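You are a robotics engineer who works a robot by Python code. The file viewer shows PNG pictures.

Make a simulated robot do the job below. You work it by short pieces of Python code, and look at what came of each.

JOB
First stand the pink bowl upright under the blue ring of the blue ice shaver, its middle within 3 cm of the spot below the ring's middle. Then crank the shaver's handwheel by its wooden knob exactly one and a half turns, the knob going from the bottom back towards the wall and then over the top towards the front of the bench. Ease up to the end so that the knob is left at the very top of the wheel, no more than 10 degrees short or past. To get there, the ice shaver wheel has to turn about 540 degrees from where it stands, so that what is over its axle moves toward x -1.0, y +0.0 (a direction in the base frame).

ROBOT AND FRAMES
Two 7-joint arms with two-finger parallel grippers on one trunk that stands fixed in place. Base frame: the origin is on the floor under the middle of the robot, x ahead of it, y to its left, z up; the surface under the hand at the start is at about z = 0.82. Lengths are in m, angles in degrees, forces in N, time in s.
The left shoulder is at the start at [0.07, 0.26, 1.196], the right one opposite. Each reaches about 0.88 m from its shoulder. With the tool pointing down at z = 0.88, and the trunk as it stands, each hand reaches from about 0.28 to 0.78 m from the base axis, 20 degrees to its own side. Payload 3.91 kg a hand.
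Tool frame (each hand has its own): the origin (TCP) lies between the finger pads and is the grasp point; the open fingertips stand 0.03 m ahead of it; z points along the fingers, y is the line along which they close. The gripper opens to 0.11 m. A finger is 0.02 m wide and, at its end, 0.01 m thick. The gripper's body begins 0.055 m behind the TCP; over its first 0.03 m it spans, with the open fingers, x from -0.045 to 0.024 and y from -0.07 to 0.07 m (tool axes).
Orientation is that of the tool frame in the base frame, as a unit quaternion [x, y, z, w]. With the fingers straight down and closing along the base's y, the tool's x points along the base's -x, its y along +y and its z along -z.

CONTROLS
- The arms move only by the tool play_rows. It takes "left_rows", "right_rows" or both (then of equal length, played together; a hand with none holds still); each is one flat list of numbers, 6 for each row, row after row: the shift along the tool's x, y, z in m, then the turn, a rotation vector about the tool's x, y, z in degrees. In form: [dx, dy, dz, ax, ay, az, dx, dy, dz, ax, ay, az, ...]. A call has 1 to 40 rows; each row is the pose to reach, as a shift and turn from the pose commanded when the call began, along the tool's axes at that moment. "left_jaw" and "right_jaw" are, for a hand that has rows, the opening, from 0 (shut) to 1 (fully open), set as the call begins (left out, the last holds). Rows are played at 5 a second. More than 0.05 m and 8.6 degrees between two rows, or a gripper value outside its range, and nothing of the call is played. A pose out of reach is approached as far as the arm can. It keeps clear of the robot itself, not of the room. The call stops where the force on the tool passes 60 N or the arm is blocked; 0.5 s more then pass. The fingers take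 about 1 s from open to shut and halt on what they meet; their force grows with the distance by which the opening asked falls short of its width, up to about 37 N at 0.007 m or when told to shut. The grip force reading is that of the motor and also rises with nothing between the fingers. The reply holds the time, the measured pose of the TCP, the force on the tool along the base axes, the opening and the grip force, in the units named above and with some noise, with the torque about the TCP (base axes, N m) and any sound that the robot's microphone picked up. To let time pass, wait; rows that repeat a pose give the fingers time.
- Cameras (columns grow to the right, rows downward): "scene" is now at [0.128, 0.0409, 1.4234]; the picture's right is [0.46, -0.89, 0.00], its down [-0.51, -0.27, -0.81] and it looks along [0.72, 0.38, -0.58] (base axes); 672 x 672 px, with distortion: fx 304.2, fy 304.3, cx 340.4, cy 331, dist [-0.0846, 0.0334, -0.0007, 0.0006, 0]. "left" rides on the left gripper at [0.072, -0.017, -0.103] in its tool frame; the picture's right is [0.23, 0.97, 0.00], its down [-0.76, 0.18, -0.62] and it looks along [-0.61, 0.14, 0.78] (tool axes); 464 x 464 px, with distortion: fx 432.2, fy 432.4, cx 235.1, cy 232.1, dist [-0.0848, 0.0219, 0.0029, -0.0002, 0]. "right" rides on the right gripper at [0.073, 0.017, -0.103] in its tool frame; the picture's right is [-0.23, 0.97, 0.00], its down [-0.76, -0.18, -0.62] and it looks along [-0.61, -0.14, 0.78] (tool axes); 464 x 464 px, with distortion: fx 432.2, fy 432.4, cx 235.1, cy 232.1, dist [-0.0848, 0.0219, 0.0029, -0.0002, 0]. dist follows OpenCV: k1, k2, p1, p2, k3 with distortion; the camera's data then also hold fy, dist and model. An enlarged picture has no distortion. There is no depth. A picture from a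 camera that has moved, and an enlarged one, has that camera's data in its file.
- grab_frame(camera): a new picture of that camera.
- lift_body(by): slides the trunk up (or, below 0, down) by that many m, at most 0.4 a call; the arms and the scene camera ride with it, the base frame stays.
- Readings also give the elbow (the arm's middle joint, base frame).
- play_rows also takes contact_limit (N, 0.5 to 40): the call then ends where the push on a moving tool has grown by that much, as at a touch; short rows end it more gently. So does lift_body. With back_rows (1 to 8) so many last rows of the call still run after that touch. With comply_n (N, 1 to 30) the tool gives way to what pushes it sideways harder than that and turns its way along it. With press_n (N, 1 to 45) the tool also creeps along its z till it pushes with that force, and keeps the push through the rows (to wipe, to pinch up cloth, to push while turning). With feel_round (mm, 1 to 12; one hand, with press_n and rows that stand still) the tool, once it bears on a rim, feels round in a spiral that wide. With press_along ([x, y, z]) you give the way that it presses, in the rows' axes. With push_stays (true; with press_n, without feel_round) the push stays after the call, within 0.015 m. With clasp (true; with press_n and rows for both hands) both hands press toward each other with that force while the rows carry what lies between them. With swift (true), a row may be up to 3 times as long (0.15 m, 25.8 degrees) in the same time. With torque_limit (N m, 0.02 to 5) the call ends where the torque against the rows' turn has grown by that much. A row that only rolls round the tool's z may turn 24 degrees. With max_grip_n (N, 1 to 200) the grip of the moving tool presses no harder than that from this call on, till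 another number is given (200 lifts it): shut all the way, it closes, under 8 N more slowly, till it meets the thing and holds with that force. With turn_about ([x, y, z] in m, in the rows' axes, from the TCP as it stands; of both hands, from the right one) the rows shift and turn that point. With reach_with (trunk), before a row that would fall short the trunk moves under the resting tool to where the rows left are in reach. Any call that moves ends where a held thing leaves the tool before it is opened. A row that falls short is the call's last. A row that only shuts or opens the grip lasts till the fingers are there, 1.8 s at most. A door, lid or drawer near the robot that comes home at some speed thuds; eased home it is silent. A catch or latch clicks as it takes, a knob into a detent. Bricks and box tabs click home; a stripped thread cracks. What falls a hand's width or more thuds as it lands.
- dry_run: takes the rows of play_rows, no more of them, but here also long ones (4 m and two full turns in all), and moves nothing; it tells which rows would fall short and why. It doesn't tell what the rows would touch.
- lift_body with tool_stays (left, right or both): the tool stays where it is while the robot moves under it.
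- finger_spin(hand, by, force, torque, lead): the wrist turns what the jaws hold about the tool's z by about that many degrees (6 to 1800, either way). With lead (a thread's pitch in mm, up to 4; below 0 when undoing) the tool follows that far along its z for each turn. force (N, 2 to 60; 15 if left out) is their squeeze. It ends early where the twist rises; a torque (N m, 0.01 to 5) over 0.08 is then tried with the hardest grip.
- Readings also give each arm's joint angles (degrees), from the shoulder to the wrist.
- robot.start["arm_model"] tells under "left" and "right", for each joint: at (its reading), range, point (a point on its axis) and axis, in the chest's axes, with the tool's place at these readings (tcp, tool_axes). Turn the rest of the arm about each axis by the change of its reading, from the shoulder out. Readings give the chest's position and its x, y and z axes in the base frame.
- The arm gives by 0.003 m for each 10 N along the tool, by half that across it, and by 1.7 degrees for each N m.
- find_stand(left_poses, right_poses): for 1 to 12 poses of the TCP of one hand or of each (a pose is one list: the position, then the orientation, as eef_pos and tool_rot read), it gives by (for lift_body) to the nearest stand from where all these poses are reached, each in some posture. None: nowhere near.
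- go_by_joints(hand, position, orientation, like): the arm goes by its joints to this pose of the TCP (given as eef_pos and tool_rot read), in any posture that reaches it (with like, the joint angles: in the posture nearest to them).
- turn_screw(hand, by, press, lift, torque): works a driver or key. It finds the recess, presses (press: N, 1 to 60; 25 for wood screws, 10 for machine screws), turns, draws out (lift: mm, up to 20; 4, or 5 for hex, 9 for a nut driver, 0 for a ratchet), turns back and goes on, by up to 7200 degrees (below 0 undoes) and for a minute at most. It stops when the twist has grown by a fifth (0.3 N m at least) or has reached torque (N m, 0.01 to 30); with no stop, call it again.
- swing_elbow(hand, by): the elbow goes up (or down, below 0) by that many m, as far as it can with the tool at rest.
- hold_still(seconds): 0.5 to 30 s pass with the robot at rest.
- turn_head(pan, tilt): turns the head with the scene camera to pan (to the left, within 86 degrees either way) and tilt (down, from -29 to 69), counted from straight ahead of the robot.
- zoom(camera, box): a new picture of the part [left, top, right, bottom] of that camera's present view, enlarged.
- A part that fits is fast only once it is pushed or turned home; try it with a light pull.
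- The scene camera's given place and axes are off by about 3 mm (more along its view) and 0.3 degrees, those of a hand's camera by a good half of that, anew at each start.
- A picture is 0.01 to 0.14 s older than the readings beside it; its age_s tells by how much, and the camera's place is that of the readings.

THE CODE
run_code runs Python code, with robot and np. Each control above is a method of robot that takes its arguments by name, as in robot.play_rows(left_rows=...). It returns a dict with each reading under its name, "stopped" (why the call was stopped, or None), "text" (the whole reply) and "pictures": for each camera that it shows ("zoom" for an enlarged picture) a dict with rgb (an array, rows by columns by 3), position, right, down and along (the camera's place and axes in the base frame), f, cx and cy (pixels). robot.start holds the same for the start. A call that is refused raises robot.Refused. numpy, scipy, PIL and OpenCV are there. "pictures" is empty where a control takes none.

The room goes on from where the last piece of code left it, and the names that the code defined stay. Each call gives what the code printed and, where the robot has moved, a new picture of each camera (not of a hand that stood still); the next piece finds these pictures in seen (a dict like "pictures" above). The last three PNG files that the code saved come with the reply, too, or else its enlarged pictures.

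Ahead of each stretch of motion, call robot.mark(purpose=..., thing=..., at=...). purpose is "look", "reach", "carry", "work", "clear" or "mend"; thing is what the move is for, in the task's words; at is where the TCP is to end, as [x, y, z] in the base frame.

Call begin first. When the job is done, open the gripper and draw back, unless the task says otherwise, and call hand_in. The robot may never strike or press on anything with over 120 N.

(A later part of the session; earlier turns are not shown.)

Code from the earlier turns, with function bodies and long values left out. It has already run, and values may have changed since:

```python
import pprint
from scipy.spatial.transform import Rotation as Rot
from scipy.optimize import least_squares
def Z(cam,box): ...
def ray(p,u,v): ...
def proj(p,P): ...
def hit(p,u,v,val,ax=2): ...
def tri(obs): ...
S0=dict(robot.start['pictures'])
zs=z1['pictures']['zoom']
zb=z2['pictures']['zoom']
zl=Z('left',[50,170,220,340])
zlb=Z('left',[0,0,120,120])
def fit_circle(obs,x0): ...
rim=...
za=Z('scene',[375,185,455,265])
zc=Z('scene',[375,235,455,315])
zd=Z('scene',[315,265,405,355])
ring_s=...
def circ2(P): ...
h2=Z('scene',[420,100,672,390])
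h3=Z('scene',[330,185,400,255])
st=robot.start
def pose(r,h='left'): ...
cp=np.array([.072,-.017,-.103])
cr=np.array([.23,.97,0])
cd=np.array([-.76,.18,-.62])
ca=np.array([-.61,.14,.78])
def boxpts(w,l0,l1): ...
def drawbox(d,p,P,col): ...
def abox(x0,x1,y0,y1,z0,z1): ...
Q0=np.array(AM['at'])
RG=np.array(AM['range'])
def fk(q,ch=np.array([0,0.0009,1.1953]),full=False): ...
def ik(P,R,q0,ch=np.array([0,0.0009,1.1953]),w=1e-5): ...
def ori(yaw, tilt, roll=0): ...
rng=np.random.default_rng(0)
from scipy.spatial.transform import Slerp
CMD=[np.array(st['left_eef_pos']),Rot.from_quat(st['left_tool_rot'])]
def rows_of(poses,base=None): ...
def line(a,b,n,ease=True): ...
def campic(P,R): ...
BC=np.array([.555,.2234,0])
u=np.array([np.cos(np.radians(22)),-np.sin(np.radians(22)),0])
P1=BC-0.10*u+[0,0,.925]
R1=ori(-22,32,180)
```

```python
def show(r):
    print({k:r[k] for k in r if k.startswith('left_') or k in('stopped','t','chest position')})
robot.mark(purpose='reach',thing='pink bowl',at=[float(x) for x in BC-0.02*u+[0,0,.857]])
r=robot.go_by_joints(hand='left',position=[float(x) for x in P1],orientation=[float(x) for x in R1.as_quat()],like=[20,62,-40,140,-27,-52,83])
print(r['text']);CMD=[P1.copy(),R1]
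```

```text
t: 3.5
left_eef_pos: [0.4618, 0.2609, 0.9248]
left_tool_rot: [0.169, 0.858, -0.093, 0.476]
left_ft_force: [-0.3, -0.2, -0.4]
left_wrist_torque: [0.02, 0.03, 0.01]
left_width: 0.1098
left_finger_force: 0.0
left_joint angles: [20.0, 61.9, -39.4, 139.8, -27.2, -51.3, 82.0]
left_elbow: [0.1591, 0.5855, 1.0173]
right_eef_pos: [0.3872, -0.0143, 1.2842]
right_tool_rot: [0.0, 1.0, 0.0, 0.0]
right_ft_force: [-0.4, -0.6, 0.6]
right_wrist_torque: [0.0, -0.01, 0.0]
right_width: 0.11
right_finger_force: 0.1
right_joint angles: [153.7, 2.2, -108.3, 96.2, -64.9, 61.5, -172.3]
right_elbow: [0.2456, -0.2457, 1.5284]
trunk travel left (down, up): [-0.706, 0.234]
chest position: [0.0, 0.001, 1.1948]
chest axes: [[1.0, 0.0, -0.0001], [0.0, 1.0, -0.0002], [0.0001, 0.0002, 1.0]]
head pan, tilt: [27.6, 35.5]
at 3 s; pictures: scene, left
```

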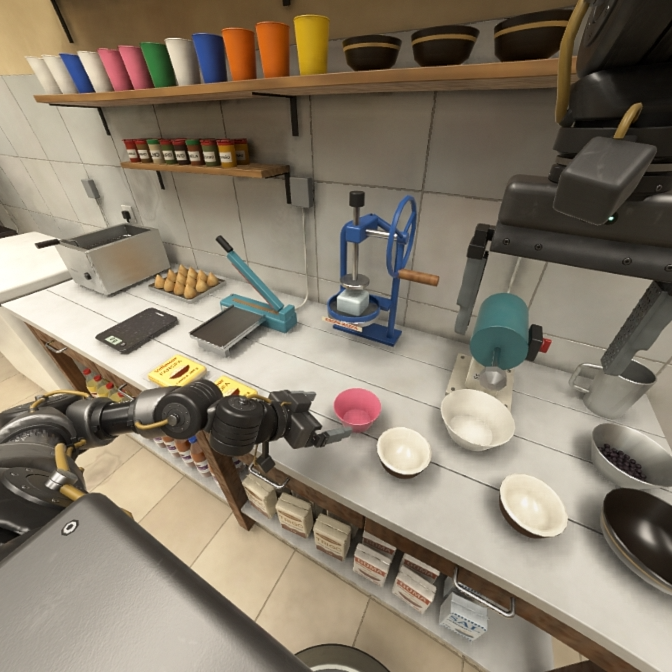

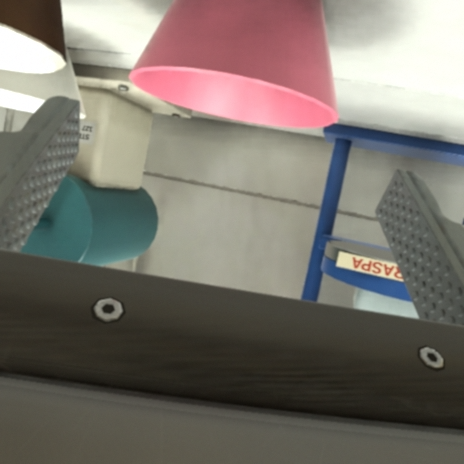

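```python
S1=dict(seen)
a1=Z('left',[120,0,350,230]);a2=Z('left',[290,110,464,320]);a3=Z('scene',[230,350,400,520])
print({k:v for k,v in a2.items() if k!='rgb'},a2['rgb'].shape)
```

```text
{'position': array([0.3387, 0.2932, 0.918 ]), 'right': array([ 0.2572,  0.9471, -0.1922]), 'down': array([-0.0497,  0.2115,  0.9761]), 'along': array([ 0.9651, -0.2415,  0.1014]), 'f': 927.8, 'cx': -70.8, 'cy': 271.4, 'age_s': 0.12} (464, 464, 3)
at 3 s; pictures: 017_zoom.png, 018_zoom.png, 019_zoom.png
```

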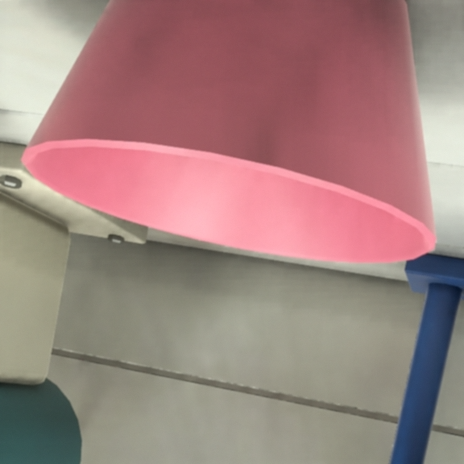

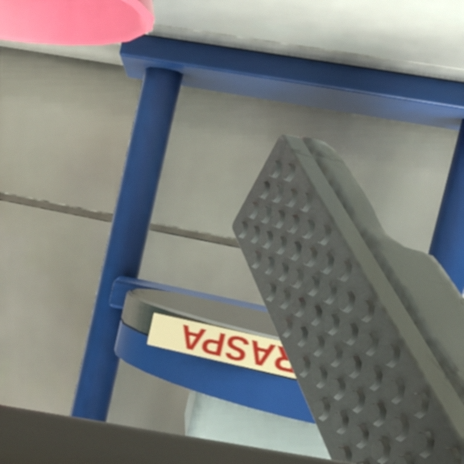

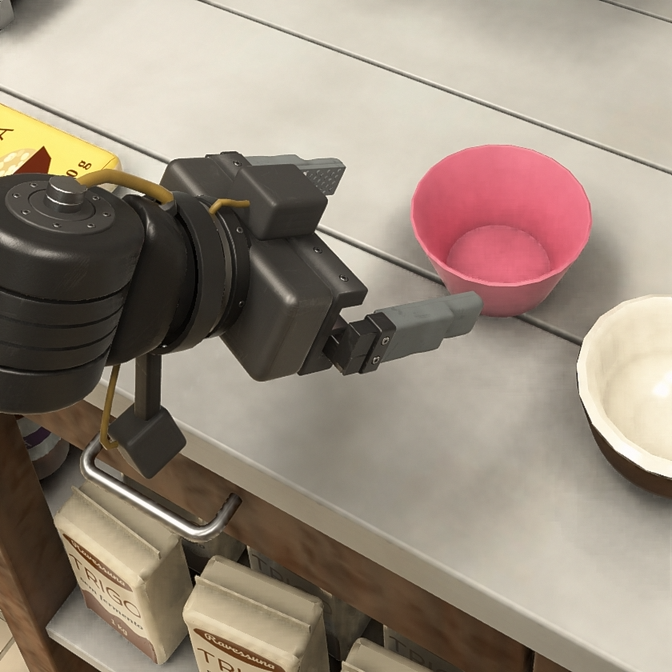

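```python
def fitc(obs,x0):
    th=np.linspace(0,2*np.pi,1500)
    def res(q):
        C=np.c_[q[0]+q[3]*np.cos(th),q[1]+q[3]*np.sin(th),np.full_like(th,q[2])];r=[]
        for p,pts,w in obs:
            for uu,v in pts:
                o,d=ray(p,uu,v);r.append(w*np.linalg.norm(np.cross(C-o,d),axis=1).min())
        return r
    s=least_squares(res,x0);return s.x,np.sqrt(np.mean(s.fun**2))
ra1=[(22,157),(35,145),(80,139),(140,142),(210,152),(290,171),(360,193),(415,219),(436,240),(425,254),(385,263),(320,262),(250,252),(180,236),(110,215),(55,190),(30,172)]
print('all',fitc([(p,x,1) for p,x in rim]+[(a1,ra1,2)],[.555,.223,.881,.055]))
print('left only',fitc([(zlb,rim[1][1],1),(a1,ra1,1)],[.555,.223,.881,.055]))
print('scene+a1',fitc([(zb,rim[0][1],1),(a1,ra1,1)],[.555,.223,.881,.055]))
print('sign bot right',tri([(a2,154,313),(zl,69,117)]),tri([(a2,154,313),(zs,242,602)]))
print('sign top right',tri([(a2,147,344),(zl,61,135)]),tri([(a2,147,344),(zs,242,584)]))
print('base fr bot',tri([(a2,125,33),(zl,51,164)]),tri([(a2,125,33),(zs,364,659)]))
print('base fr top',tri([(a2,120,53),(zl,45,177)]),tri([(a2,120,53),(zs,364,645)]))
print('sign left',hit(zl,349,167,.957),'base left',hit(zl,416,240,.836))
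```

```text
all (array([0.5584, 0.224 , 0.8745, 0.0548]), np.float64(0.0022877794465010546))
left only (array([0.5548, 0.2246, 0.8751, 0.0542]), np.float64(0.0005538033209174108))
scene+a1 (array([0.5643, 0.224 , 0.8736, 0.0555]), np.float64(0.0009411552552294821))
sign bot right (array([0.7188, 0.2915, 0.9548]), [0.0008, 0.0008]) (array([0.7315, 0.2919, 0.9556]), [0.0003, 0.0003])
sign top right (array([0.7187, 0.2917, 0.9675]), [0.0005, 0.0005]) (array([0.7327, 0.2925, 0.9693]), [0.0003, 0.0003])
base fr bot (array([0.8639, 0.2432, 0.8217]), [0.0013, 0.0013]) (array([0.8821, 0.2424, 0.8178]), [0.0003, 0.0003])
base fr top (array([0.8651, 0.2428, 0.8324]), [0.0011, 0.0011]) (array([0.8838, 0.2431, 0.8297]), [0.0012, 0.0012])
sign left [0.7169 0.4105 0.957 ] base left [0.8614 0.4592 0.836 ]
at 3 s; pictures: none, as the robot has not moved
```

```python
def bez(pts,Ra,Rb,n,ease=True):
    sl=Slerp([0,1],Rot.concatenate([Ra,Rb]));out=[]
    for i in range(1,n+1):
        s=i/n
        if ease: s=min(1,s*s*(3-2*s))
        P=[np.array(p,float) for p in pts]
        while len(P)>1: P=[a*(1-s)+b*s for a,b in zip(P,P[1:])]
        out.append((P[0],sl(s)))
    return out
def play(poses,**kw):
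    global CMD
    r=robot.play_rows(left_rows=rows_of(poses),**kw)
    if r['stopped'] is None: CMD=[np.array(poses[-1][0]),poses[-1][1]]
    else: CMD=list(pose(r))
    print('\n'.join(l for l in r['text'].split('\n') if not l.startswith(('right_','chest ax','head','trunk'))),'\nstopped:',r['stopped'])
    return r
BC=np.array([.5555,.2244,0]);G=BC-0.02*u+[0,0,.853]
r=play(bez([CMD[0],G-0.055*u+[0,0,.015],G],R1,R1,9))
b1=Z('scene',[280,350,420,490])
```

```text
t: 5.5
left_eef_pos: [0.5362, 0.2324, 0.8536]
left_tool_rot: [0.166, 0.859, -0.091, 0.476]
left_ft_force: [0.1, -0.5, -0.2]
left_wrist_torque: [0.0, 0.01, 0.01]
left_width: 0.1098
left_finger_force: 0.0
left_joint angles: [18.2, 46.1, -38.9, 120.5, -18.9, -46.4, 61.3]
left_elbow: [0.1811, 0.5181, 0.9407]
left joints allow a turn about the tool's z of: [240.0, -120.0]
chest position: [0.0001, 0.0008, 1.1948] 
stopped: None
at 6 s; pictures: scene, left, 021_zoom.png
```

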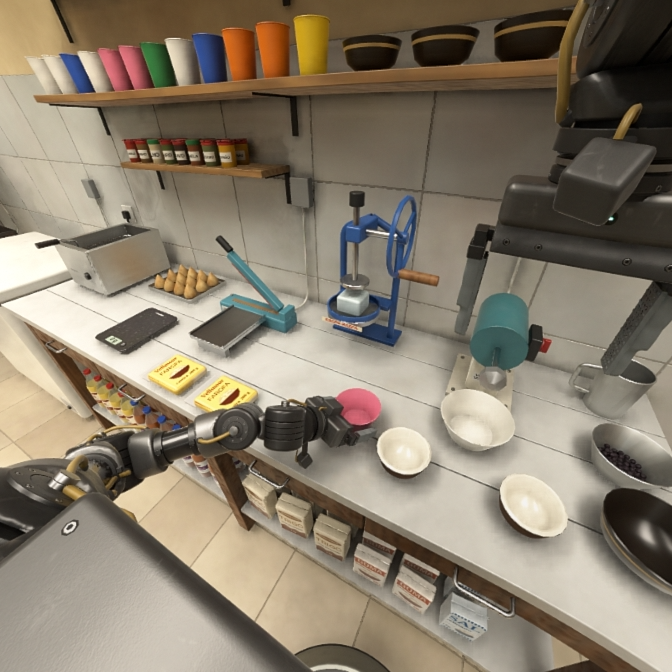

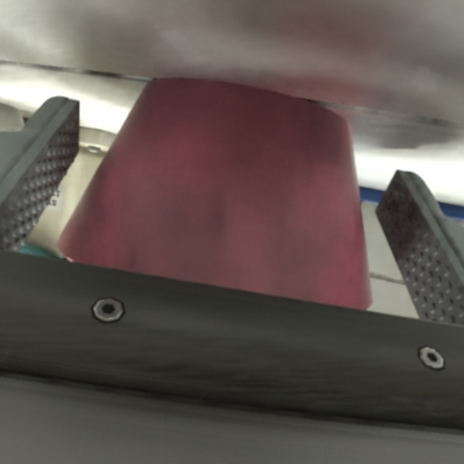

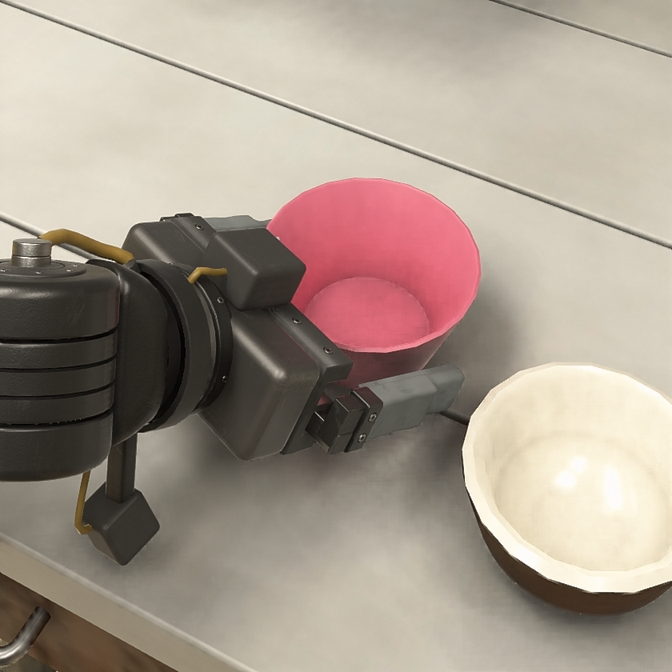

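```python
S2=dict(seen)
r=play([tuple(CMD)],left_jaw=0,max_grip_n=10)
b2=Z('scene',[280,350,420,490])
```

```text
t: 7.3
left_eef_pos: [0.5368, 0.232, 0.8533]
left_tool_rot: [0.166, 0.858, -0.092, 0.476]
left_ft_force: [0.5, -0.2, 0.9]
left_mean force: [0.08, 0.13, 0.07]
left_wrist_torque: [-0.01, 0.03, 0.01]
left_width: 0.0922
left_finger_force: 10.2
left_joint angles: [18.1, 46.1, -38.9, 120.3, -18.8, -46.1, 61.3]
left_elbow: [0.1811, 0.5181, 0.9407]
left joints allow a turn about the tool's z of: [240.0, -120.0]
chest position: [0.0, 0.0008, 1.1948] 
stopped: None
at 7 s; pictures: scene, left, 024_zoom.png
```

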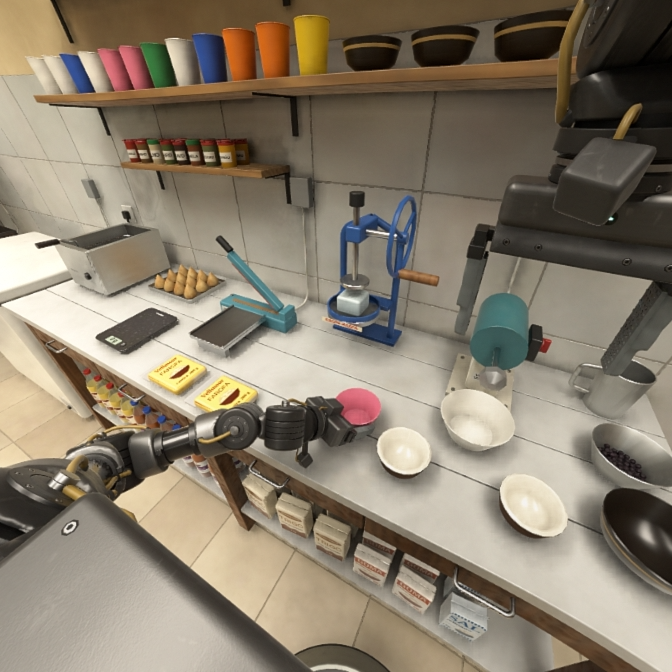

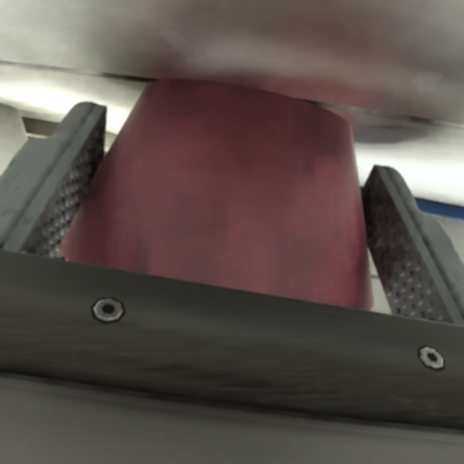

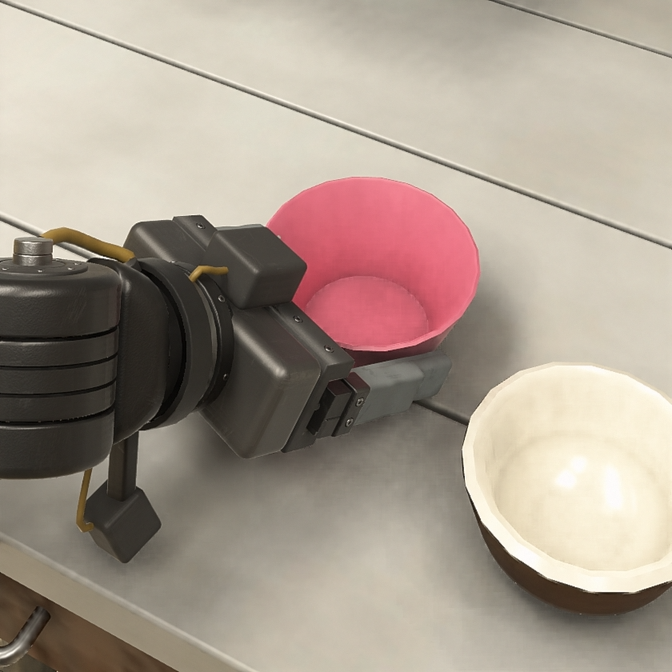

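```python
robot.mark(purpose='carry',thing='pink bowl',at=[.775,.351,.853])
R2=ori(0,32,180);P2=np.array([.675,.349,.870])
path=bez([G,G+[0,0.005,.04],[.59,.335,.88],P2],R1,R2,11)
print(robot.dry_run(left_rows=rows_of(path+[([.775,.351,.853],R2)]))['text'])
r=play(path)
b3=Z('scene',[260,290,400,430])
```

```text
every row is in reach
t: 10.1
left_eef_pos: [0.6756, 0.3512, 0.8687]
left_tool_rot: [0.002, 0.875, -0.003, 0.485]
left_ft_force: [-0.4, -0.5, -0.5]
left_wrist_torque: [0.01, 0.02, -0.02]
left_width: 0.0922
left_finger_force: 10.4
left_joint angles: [31.5, 41.9, -35.2, 95.9, -20.3, -47.2, 66.4]
left_elbow: [0.2426, 0.498, 0.9618]
left joints allow a turn about the tool's z of: [300.0, -190.0]
chest position: [0.0, 0.0011, 1.1951] 
stopped: None
at 10 s; pictures: scene, left, 028_zoom.png
```

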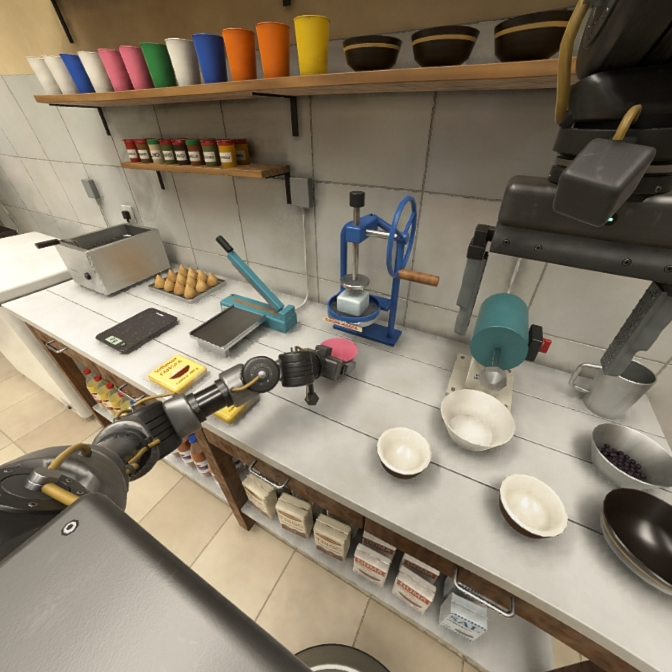

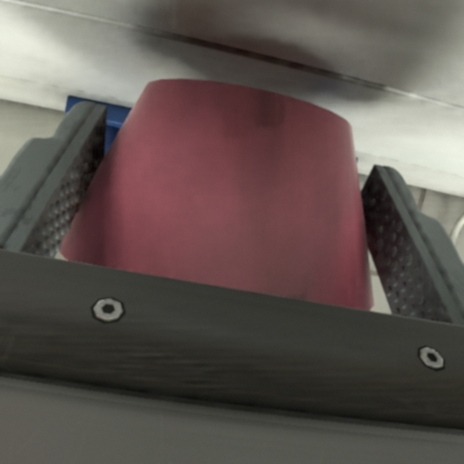

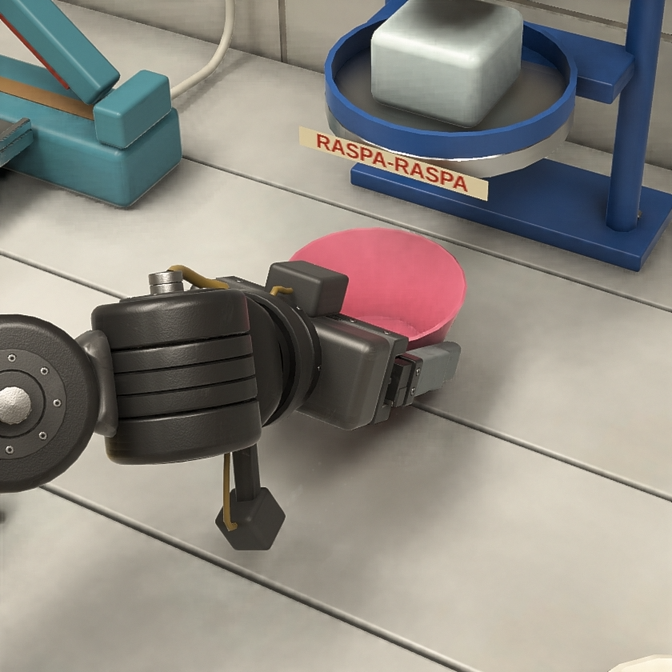

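```python
PL=np.array([.778,.351,.8525])
r=play(bez([CMD[0],[.74,.351,.862],PL+[0,0,.006]],R2,R2,7))
if r['stopped'] is None:
    r=play([(PL+[0,0,.003],R2),(PL,R2)],contact_limit=4)
b4=Z('scene',[280,270,410,400])
```

```text
t: 11.8
left_eef_pos: [0.7768, 0.3522, 0.8561]
left_tool_rot: [-0.001, 0.875, -0.001, 0.484]
left_ft_force: [0.4, -0.7, -0.7]
left_wrist_torque: [0.04, 0.03, 0.02]
left_width: 0.0922
left_finger_force: 8.9
left_joint angles: [44.3, 30.9, -37.8, 68.3, -18.1, -36.3, 56.7]
left_elbow: [0.3211, 0.4411, 0.9734]
left joints allow a turn about the tool's z of: [310.0, -240.0]
chest position: [0.0002, 0.001, 1.1951] 
stopped: None
t: 12.5
left_eef_pos: [0.7765, 0.3506, 0.8526]
left_tool_rot: [-0.001, 0.875, -0.001, 0.485]
left_ft_force: [-0.9, 0.0, -1.4]
left_wrist_torque: [0.0, 0.05, 0.01]
left_width: 0.0922
left_finger_force: 9.2
left_joint angles: [44.5, 31.4, -39.7, 68.2, -17.2, -35.8, 57.9]
left_elbow: [0.3227, 0.4402, 0.9719]
left joints allow a turn about the tool's z of: [310.0, -240.0]
chest position: [0.0002, 0.0009, 1.1953] 
stopped: None
at 13 s; pictures: scene, left, 032_zoom.png
```

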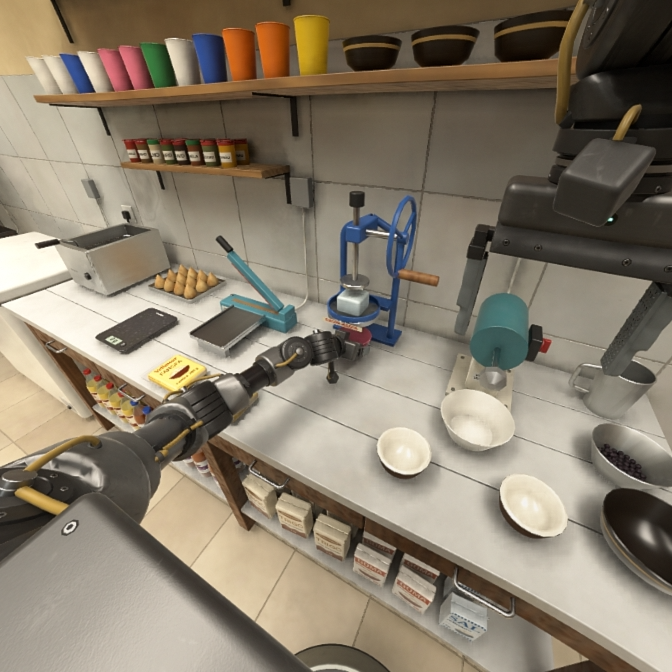

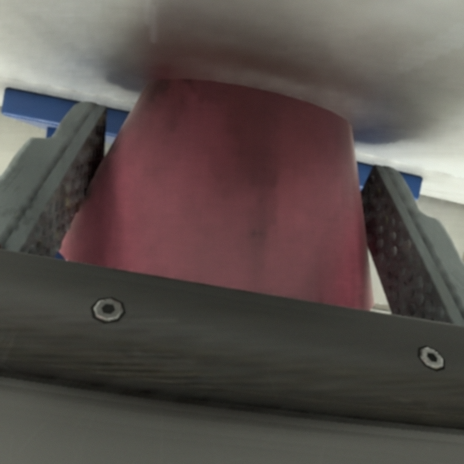

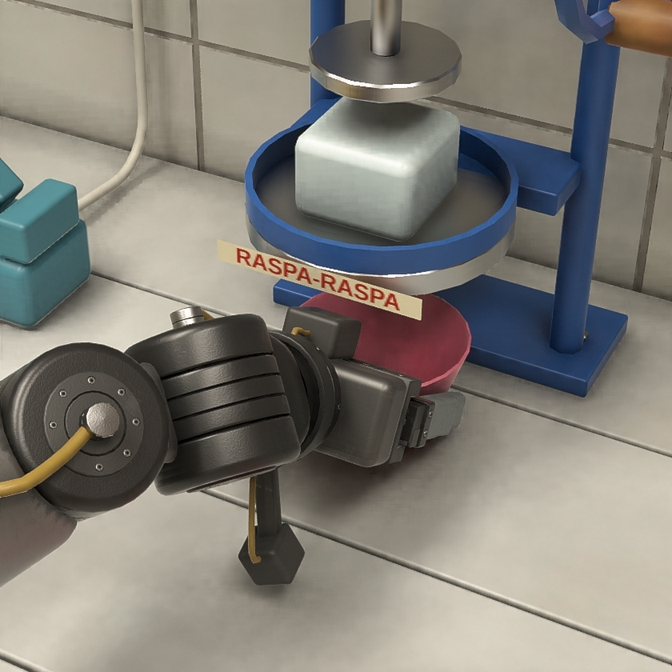

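```python
print('bowl',circ2(np.array([hit(b4,a,b,.875)[:2] for a,b in [(303,305),(320,293),(440,297),(462,316),(471,341),(462,366),(440,382),(422,388)]])))
print('ring',circ2(np.array([hit(zd,a,b,.982)[:2] for a,b in ring_s])))
tip=tri([(h2,210,638),(S0['right'],271,243)]);print('grater tip',tip)
y0=tip[0][1];c=hit(h2,228,556,y0,1);print('teal front centre',c,[hit(h2,a,b,c[0],0) for a,b in [(160,550),(230,495),(296,560)]])
for x in (.72,.76,.8): print([hit(h2,a,b,x,0) for a,b in [(160,550),(230,495),(296,560)]])
RK=ori(6,0,90);PK=np.array([.725,.158,1.104])
out=bez([PL,[.70,.351,.858],[.665,.351,.875]],R2,R2,4,ease=False)
from scipy.interpolate import CubicSpline
kn=np.array([0,.18,.36,.56,.78,1.0])
W=np.array([PL,[.715,.351,.859],[.655,.335,.895],[.635,.265,.975],[.66,.18,1.065],PK])
cs=CubicSpline(kn,W,bc_type='natural');sl=Slerp([0,1],Rot.concatenate([R2,RK]))
n=22;path=[]
for i in range(1,n+1):
    s=i/n;s=.45*s+.55*s*s*(3-2*s)
    path.append((cs(s),sl(float(np.clip((s-.25)/.75,0,1)))))
q=np.array(r['left_joint angles']);prev=tuple(CMD)
for p,R in path:
    q,e=ik(p,R,q)
    H=p+R.apply(np.vstack([abox(-.01,.01,-.065,.065,.03,-.055),abox(-.045,.024,-.07,.07,-.055,-.09),boxpts(.011,0,.03)]))
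    print(p.round(3),round(np.linalg.norm(p-prev[0]),3),round(np.degrees((R*prev[1].inv()).magnitude()),1),H.min(0).round(3),H.max(0).round(3),q.round(0));prev=(p,R)
C=np.array([.81,.167,1.193]);circ=[(C+.09*np.array([np.sin(a),0,-np.cos(a)]),RK) for a in np.radians(np.arange(0,541,36))]
print(robot.dry_run(left_rows=rows_of(path+circ))['text'])
```

```text
bowl [0.8092 0.3521 0.0556 0.0006]
ring [0.8089 0.3524 0.0766 0.0007]
grater tip (array([ 0.6133, -0.0244,  1.0317]), [0.002, 0.002])
teal front centre [ 0.7189 -0.0244  1.0468] [array([0.7189, 0.0327, 1.034 ]), array([ 0.7189, -0.0083,  1.1089]), array([ 0.7189, -0.0759,  1.0606])]
[array([0.72  , 0.0327, 1.0333]), array([ 0.72  , -0.0084,  1.1083]), array([ 0.72  , -0.0761,  1.0599])]
[array([0.76  , 0.0321, 1.0069]), array([ 0.76  , -0.0117,  1.087 ]), array([ 0.76  , -0.084 ,  1.0354])]
[array([0.8   , 0.0315, 0.9806]), array([ 0.8   , -0.0151,  1.0657]), array([ 0.8   , -0.0919,  1.0108])]
[0.77  0.351 0.853] 0.008 0.0 [0.612 0.281 0.828] [0.801 0.421 0.938] [ 44.  32. -40.  70. -17. -37.  58.]
[0.76  0.351 0.853] 0.01 0.0 [0.602 0.281 0.829] [0.79  0.421 0.939] [ 42.  33. -39.  73. -17. -38.  59.]
[0.747 0.352 0.854] 0.012 0.0 [0.59  0.282 0.829] [0.778 0.422 0.939] [ 40.  35. -39.  77. -18. -39.  60.]
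[0.733 0.351 0.855] 0.014 0.0 [0.575 0.281 0.831] [0.764 0.421 0.941] [ 39.  36. -38.  81. -18. -41.  61.]
[0.717 0.351 0.858] 0.016 0.0 [0.559 0.281 0.834] [0.748 0.421 0.944] [ 37.  38. -38.  85. -18. -43.  63.]
[0.699 0.35  0.864] 0.019 0.0 [0.541 0.28  0.84 ] [0.73 0.42 0.95] [ 35.  40. -37.  90. -19. -45.  65.]
[0.681 0.347 0.873] 0.021 3.2 [0.523 0.277 0.846] [0.712 0.42  0.962] [ 32.  41. -35.  96. -19. -47.  68.]
[0.663 0.341 0.886] 0.022 6.9 [0.506 0.27  0.853] [0.698 0.42  0.979] [ 28.  42. -32. 101. -18. -47.  73.]
[0.65  0.329 0.903] 0.025 7.2 [0.494 0.258 0.864] [0.686 0.413 1.   ] [ 26.  42. -30. 106. -16. -49.  78.]
[0.641 0.312 0.924] 0.029 7.3 [0.487 0.242 0.879] [0.679 0.399 1.024] [ 24.  40. -29. 110. -13. -51.  82.]
[0.636 0.29  0.948] 0.033 7.4 [0.484 0.221 0.898] [0.675 0.379 1.05 ] [ 24.  38. -28. 114. -10. -55.  84.]
[0.635 0.266 0.974] 0.035 7.4 [0.486 0.189 0.919] [0.675 0.355 1.077] [ 25.  34. -28. 117.  -4. -58.  84.]
[0.637 0.241 1.   ] 0.036 7.3 [0.49  0.157 0.941] [0.677 0.328 1.102] [ 26.  29. -30. 118.   5. -61.  80.]
[0.642 0.217 1.025] 0.035 7.2 [0.498 0.128 0.962] [0.682 0.301 1.125] [ 29.  24. -33. 118.  19. -63.  73.]
[0.649 0.196 1.047] 0.031 6.9 [0.509 0.102 0.982] [0.689 0.275 1.144] [ 32.  18. -36. 117.  32. -63.  65.]
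[0.659 0.181 1.064] 0.025 6.6 [0.522 0.082 0.998] [0.697 0.254 1.158] [ 34.  14. -38. 115.  41. -61.  62.]
[0.671 0.171 1.077] 0.02 6.2 [0.536 0.069 1.009] [0.707 0.237 1.167] [ 36.  10. -38. 112.  45. -59.  63.]
[0.683 0.165 1.086] 0.017 5.7 [0.552 0.06  1.016] [0.718 0.225 1.172] [ 37.   7. -37. 109.  46. -56.  65.]
[0.696 0.161 1.093] 0.014 5.2 [0.567 0.054 1.022] [0.73  0.216 1.174] [ 38.   5. -36. 106.  46. -53.  69.]
[0.707 0.16  1.097] 0.013 4.6 [0.58  0.05  1.027] [0.74  0.208 1.175] [ 39.   3. -35. 103.  46. -50.  73.]
[0.717 0.159 1.101] 0.011 3.8 [0.592 0.047 1.031] [0.749 0.202 1.174] [ 39.   2. -34. 100.  45. -48.  76.]
[0.725 0.158 1.104] 0.008 3.0 [0.601 0.045 1.034] [0.756 0.197 1.174] [ 40.   1. -33.  98.  45. -46.  78.]
every row is in reach
at 13 s; pictures: scene
```

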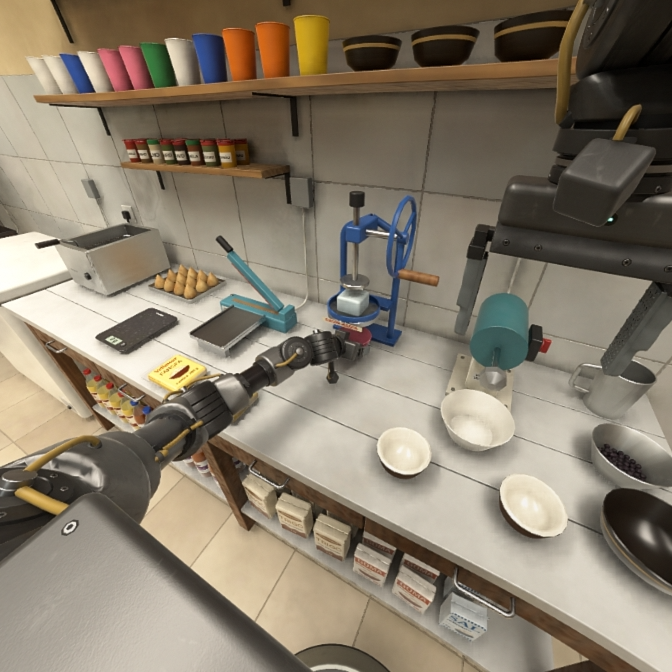

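```python
robot.mark(purpose='clear',thing='pink bowl',at=[float(x) for x in path[6][0]])
r=play([tuple(CMD)],left_jaw=1)
if r['left_width']>0.106:
    robot.mark(purpose='reach',thing='wooden knob of the handwheel',at=[.81,.167,1.104])
    r=play(path)
    k1=Z('scene',[330,180,470,320])
```

```text
t: 13.1
left_eef_pos: [0.7766, 0.3508, 0.8523]
left_tool_rot: [-0.001, 0.875, -0.001, 0.485]
left_ft_force: [0.5, -0.1, -0.5]
left_mean force: [0.2, -0.16, 0.11]
left_wrist_torque: [0.02, 0.01, 0.03]
left_width: 0.1102
left_finger_force: 0.0
left_joint angles: [44.5, 31.4, -39.7, 68.1, -17.2, -35.7, 57.9]
left_elbow: [0.3227, 0.4402, 0.9719]
left joints allow a turn about the tool's z of: [310.0, -240.0]
chest position: [0.0001, 0.0009, 1.1952] 
stopped: None
t: 18.0
left_eef_pos: [0.7249, 0.1591, 1.1031]
left_tool_rot: [-0.524, 0.475, -0.473, 0.525]
left_ft_force: [0.7, 0.9, -0.5]
left_wrist_torque: [0.02, 0.0, 0.02]
left_width: 0.1102
left_finger_force: 0.0
left_joint angles: [39.5, 0.4, -31.8, 98.6, 44.1, -45.7, 77.9]
left_elbow: [0.3287, 0.2466, 0.9189]
left joints allow a turn about the tool's z of: [360.0, -60.0]
chest position: [0.0001, 0.0009, 1.1951] 
stopped: None
at 18 s; pictures: scene, left, 038_zoom.png
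```

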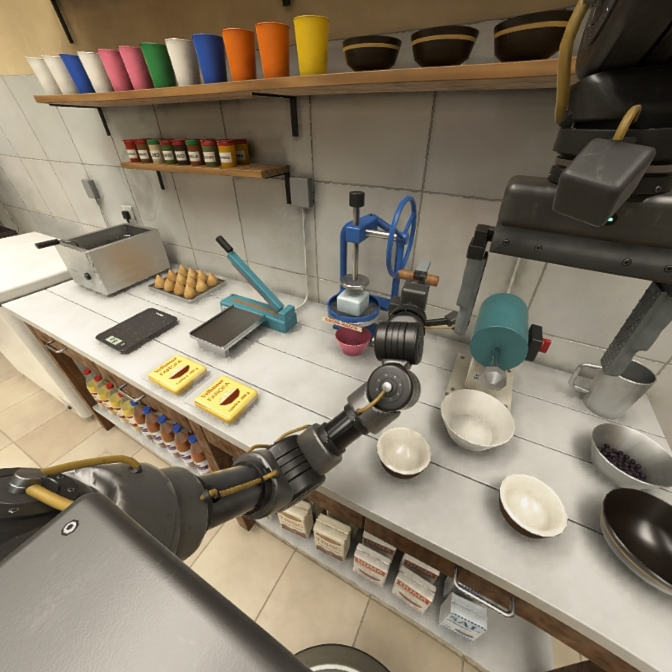

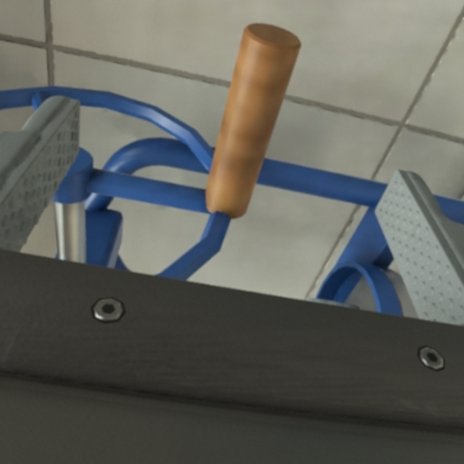

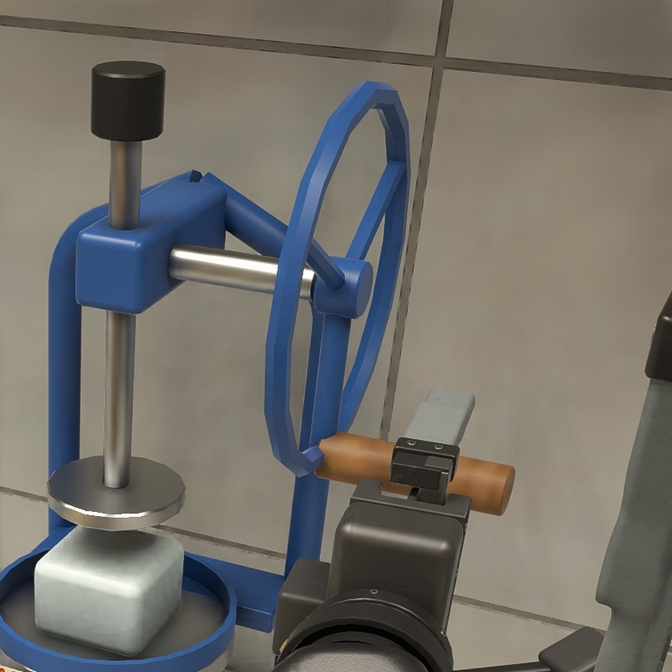

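```python
S3=dict(seen);rk=r
k2=Z('left',[120,0,360,240]);k3=Z('left',[0,70,230,300]);k4=Z('scene',[395,250,455,310])
```

```text
at 18 s; pictures: 040_zoom.png, 041_zoom.png, 042_zoom.png
```

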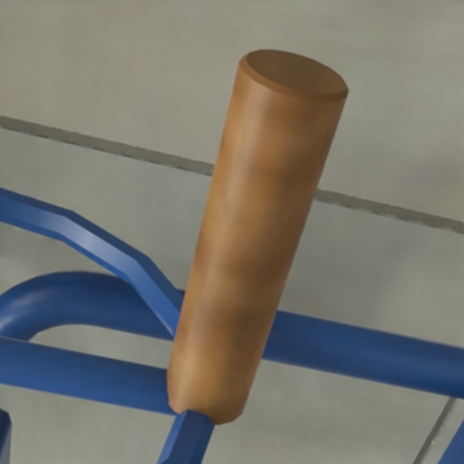

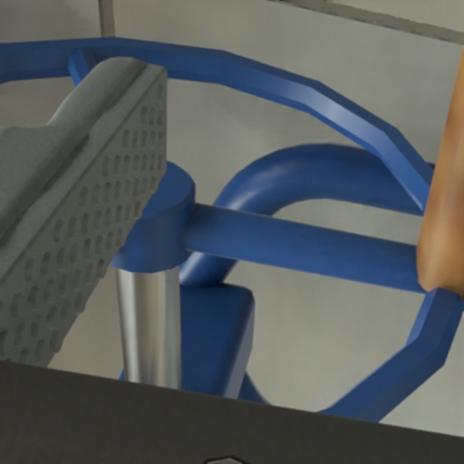

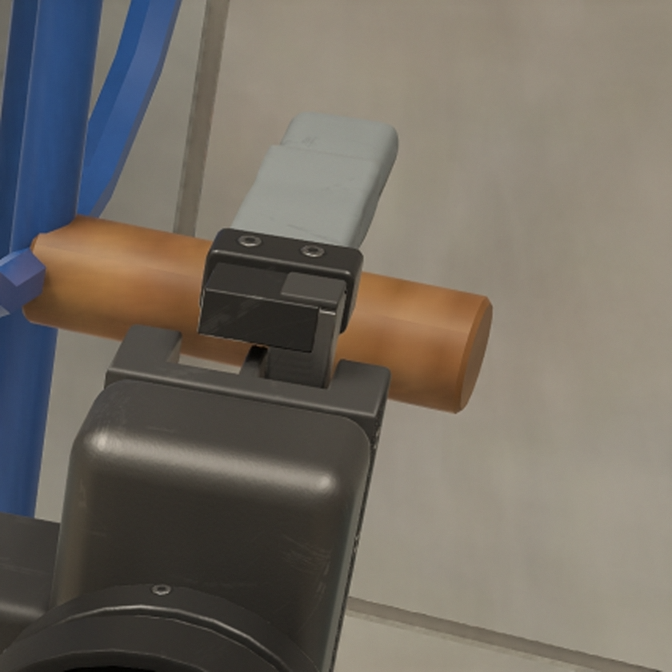

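```python
def adj(p,d):
    B=np.array([p['right'],p['down'],p['along']]).T;B2=B@Rot.from_rotvec(d[3:]).as_matrix()
    q=dict(p);q['position']=p['position']+B@d[:3];q['right'],q['down'],q['along']=B2.T;return q
PTS={'stl':[('s',zs,88,541),('l',zl,346,186)],'sbl':[('s',zs,89,557),('l',zl,349,167)],
'str':[('s',zs,242,584),('l',zl,61,135),('l',a2,147,344)],'sbr':[('s',zs,242,602),('l',zl,69,117),('l',a2,154,313)],
'blt':[('s',zs,130,577),('l',zl,416,240)],'brt':[('s',zs,364,645),('l',zl,45,177),('l',a2,120,53)],'brb':[('s',zs,364,659),('l',zl,51,164),('l',a2,125,33)],
'knobend':[('s',zc,524,393),('s',k4,477,355),('l',k2,295,73)],'hubface':[('s',za,267,456),('l',k3,152,184)]}
names=list(PTS);X0=np.array([tri([o[1:] for o in PTS[n]])[0] for n in names]);print(dict(zip(names[-2:],X0[-2:])))
th=np.linspace(0,2*np.pi,3000)
def res(x):
    D={'s':x[:6],'l':x[6:12]};X=x[16:].reshape(-1,3);q=x[12:16]
    r=list(x[:6]/np.r_[.003,.003,.005,[.005]*3])+list(x[6:12]/np.r_[.0015,.0015,.002,[.003]*3])
    for n,P in zip(names,X):
        for c,p,a,b in PTS[n]: r+=list((proj(adj(p,D[c]),P)[0]-[a,b])/2.5)
    Cc=np.c_[q[0]+q[3]*np.cos(th),q[1]+q[3]*np.sin(th),np.full_like(th,q[2])]
    for c,p,pts in [('s',zb,rim[0][1]),('l',zlb,rim[1][1]),('l',a1,ra1)]:
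        pp=adj(p,D[c])
        for a,b in pts:
            o,d=ray(pp,a,b);r.append(np.linalg.norm(np.cross(Cc-o,d),axis=1).min()/.0015)
    return np.array(r)
so=least_squares(res,np.r_[np.zeros(12),.555,.2245,.875,.0545,X0.ravel()],x_scale=.003)
DS,DL=so.x[:6],so.x[6:12];print(DS,DL,so.x[12:16],np.sqrt(np.mean(so.fun**2)))
XX=dict(zip(names,so.x[16:].reshape(-1,3)));pprint.pprint(XX)
t,R=pose(rk);print('fingertip',proj(k4,t+R.apply([0,-.064,.029])),proj(adj(k4,DS),t+R.apply([0,-.064,.029])))
kx=XX['knobend'][0];print('knob dia',hit(adj(k2,DL),239,65,kx,0),hit(adj(k2,DL),349,92,kx,0),'root',hit(adj(k2,DL),205,400,kx,0),hit(adj(zc,DS),200,330,kx,0))
hx=XX['hubface'][0];print('axle',hit(adj(k3,DL),148,275,hx,0),hit(adj(k3,DL),154,380,hx,0),hit(adj(za,DS),60,420,hx,0),hit(adj(h3,DS),360,462,hx,0))
```

```text
{'knobend': array([0.8328, 0.1407, 1.0929]), 'hubface': array([0.8277, 0.2302, 1.1853])}
[-0.0014  0.0019  0.0024 -0.0047 -0.0025 -0.0016] [-0.001   0.0008  0.0017 -0.0009 -0.0001 -0.0007] [0.556  0.224  0.8765 0.0544] 0.34651298352014703
{'blt': array([0.8658, 0.4589, 0.8333]),
 'brb': array([0.8656, 0.2421, 0.8227]),
 'brt': array([0.8663, 0.2423, 0.8342]),
 'hubface': array([0.8214, 0.2299, 1.1825]),
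 'knobend': array([0.8174, 0.1405, 1.0942]),
 'sbl': array([0.7197, 0.4099, 0.956 ]),
 'sbr': array([0.72  , 0.2908, 0.9561]),
 'stl': array([0.7191, 0.41  , 0.9698]),
 'str': array([0.7201, 0.2911, 0.9691])}
fingertip [[340.1549 149.5859]] [[362.1137 121.2799]]
knob dia [0.8174 0.1415 1.107 ] [0.8174 0.1414 1.0813] root [0.8174 0.2399 1.0937] [0.8174 0.2384 1.0928]
axle [0.8214 0.2653 1.1849] [0.8214 0.3146 1.1848] [0.8214 0.2936 1.1835] [0.8214 0.3306 1.1813]
at 18 s; pictures: none, as the robot has not moved
```

```python
K0=np.array([.821,.170,1.094])
robot.mark(purpose='reach',thing='wooden knob of the handwheel',at=[float(x) for x in K0])
r=play(line(CMD,(K0,RK),6),left_jaw=0.5)
k5=Z('left',[110,0,370,260]);k6=Z('scene',[375,235,455,315])
```

```text
t: 19.8
left_eef_pos: [0.8202, 0.1699, 1.0956]
left_tool_rot: [-0.524, 0.473, -0.472, 0.527]
left_ft_force: [-0.7, -0.8, 0.2]
left_wrist_torque: [0.0, 0.02, 0.01]
left_width: 0.086
left_finger_force: 0.1
left_joint angles: [48.6, -0.7, -26.3, 74.3, 28.9, -34.7, 93.1]
left_elbow: [0.3733, 0.2413, 0.9688]
left joints allow a turn about the tool's z of: [360.0, -70.0]
chest position: [0.0001, 0.0006, 1.1957] 
stopped: None
at 20 s; pictures: scene, left, 044_zoom.png, 045_zoom.png
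```

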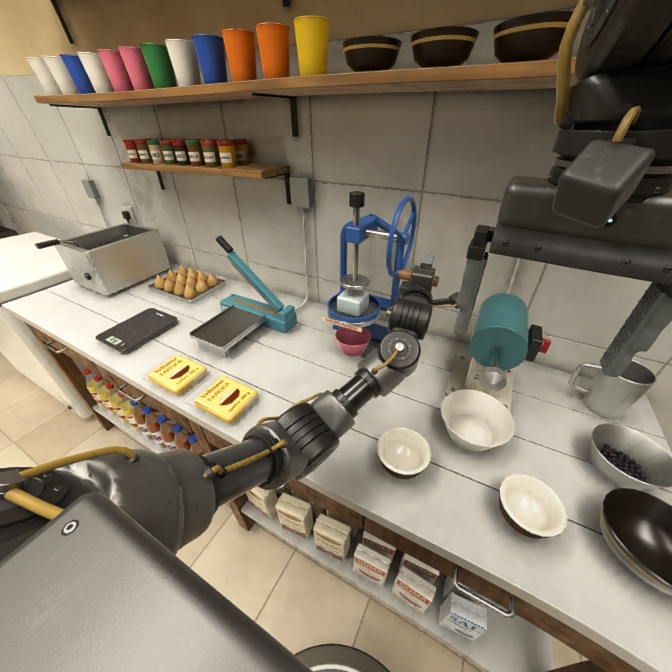

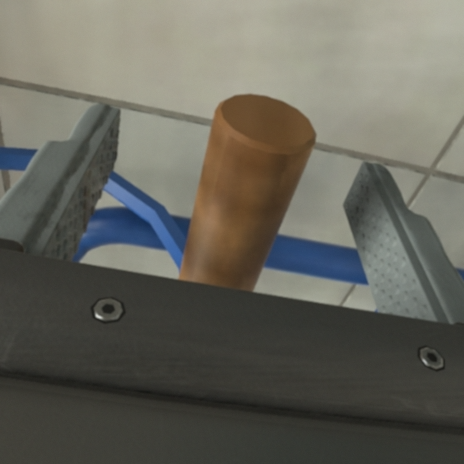

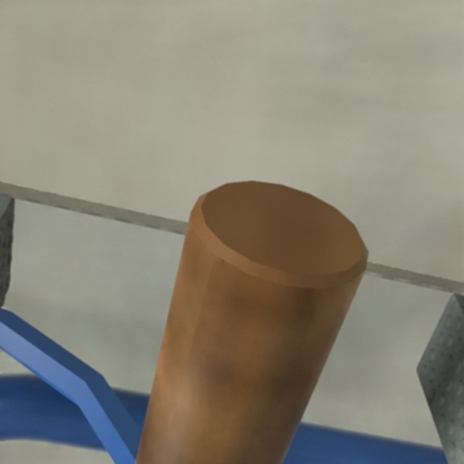

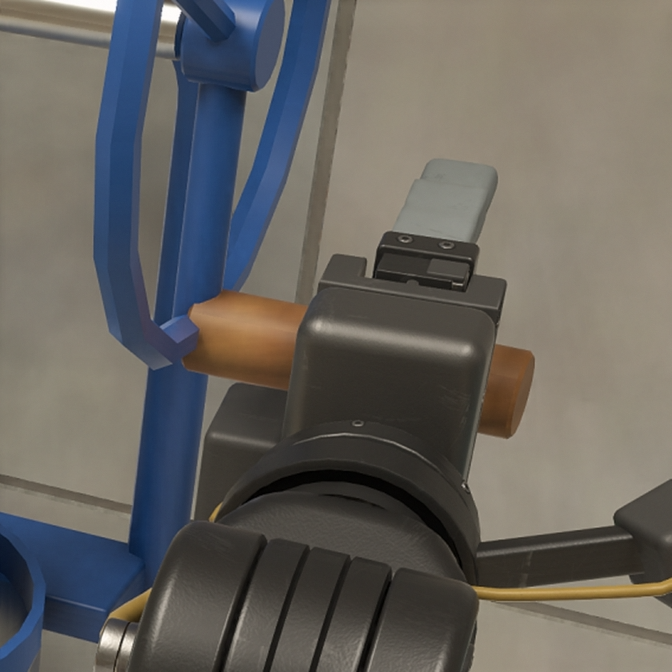

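```python
print(k5['position'],k2['position'])
print(tri([(k2,295,73),(k5,283,229)]),tri([(adj(k2,DL),295,73),(adj(k5,DL),283,229)]))
PTS['knobend'].append(('l',k5,283,229))
so=least_squares(res,so.x,x_scale=.003);DS,DL=so.x[:6],so.x[6:12];XX=dict(zip(names,so.x[16:].reshape(-1,3)));print(DS,DL,XX['knobend'],XX['hubface'])
# wheel rim centre line
ws=[(za,[(120,600),(122,540),(143,400),(183,270),(228,170),(280,108),(325,175),(325,280),(316,400),(290,520),(256,640)]),(zc,[(117,255),(132,335)])]
wl=[(k3,[(30,61),(110,55),(210,66),(300,95),(375,135),(420,190),(425,355),(365,405)])]
for yw in (.240,.245,.25):
    print(yw,circ2(np.array([hit(adj(p,DS),a,b,yw,1)[[0,2]] for p,pts in ws for a,b in pts])),circ2(np.array([hit(adj(p,DL),a,b,yw,1)[[0,2]] for p,pts in wl for a,b in pts])))
```

```text
[0.7243 0.0864 1.1109] [0.6279 0.0765 1.1202]
(array([0.816 , 0.1377, 1.0934]), [0.0004, 0.0004]) (array([0.817, 0.14 , 1.094]), [0.0004, 0.0004])
[-0.0014  0.002   0.0024 -0.0046 -0.0027 -0.001 ] [-0.0012  0.0008  0.0016 -0.001   0.0005 -0.0001] [0.8183 0.1406 1.0936] [0.8213 0.2299 1.1825]
0.24 [0.8188 1.1813 0.0915 0.0022] [0.8173 1.1847 0.089  0.001 ]
0.245 [0.8363 1.1753 0.0938 0.0022] [0.8232 1.1867 0.0918 0.001 ]
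0.25 [0.8538 1.1692 0.0961 0.0023] [0.829  1.1887 0.0945 0.001 ]
at 20 s; pictures: none, as the robot has not moved
```

```python
r=play([tuple(CMD)],left_jaw=0,max_grip_n=20)
if r['left_width']>0.03: r=play([tuple(CMD)],left_jaw=0)
g0=Z('left',[110,0,370,260])
CC=np.array([.821,.170,1.184]);RAD=.09
def kp(a): a=np.radians(a);return (CC+RAD*np.array([np.sin(a),0,-np.cos(a)]),RK)
if r['left_width']<0.03:
    robot.mark(purpose='work',thing='handwheel of the ice shaver',at=[float(x) for x in kp(540)[0]])
    r=play([kp(a) for a in (4,12,23,34,42,45)])
    g1=Z('left',[110,0,370,260]);g2=Z('scene',[330,180,470,320])
```

```text
t: 23.3
left_eef_pos: [0.8207, 0.17, 1.0957]
left_tool_rot: [-0.526, 0.473, -0.472, 0.526]
left_ft_force: [0.5, -1.9, 0.4]
left_mean force: [0.28, -0.24, 0.21]
left_wrist_torque: [-0.09, 0.05, 0.04]
left_width: 0.0256
left_finger_force: 18.2
left_joint angles: [48.6, -0.8, -26.0, 74.2, 28.6, -34.8, 93.0]
left_elbow: [0.3702, 0.2399, 0.9703]
left joints allow a turn about the tool's z of: [360.0, -70.0]
chest position: [0.0001, 0.0004, 1.1957] 
stopped: None
t: 25.0
left_eef_pos: [0.8882, 0.1692, 1.1161]
left_tool_rot: [0.528, -0.471, 0.473, -0.525]
left_ft_force: [0.4, -0.5, -8.1]
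left_wrist_torque: [0.11, -0.12, 0.07]
left_width: 0.0255
left_finger_force: 19.2
left_joint angles: [60.1, -4.4, -22.0, 52.3, 22.6, -25.5, 97.8]
left_elbow: [0.4107, 0.2198, 1.0317]
left joints allow a turn about the tool's z of: [360.0, -100.0]
chest position: [0.0023, 0.0011, 1.1968] 
stopped: None
at 25 s; pictures: scene, left, 048_zoom.png, 050_zoom.png, 051_zoom.png
```

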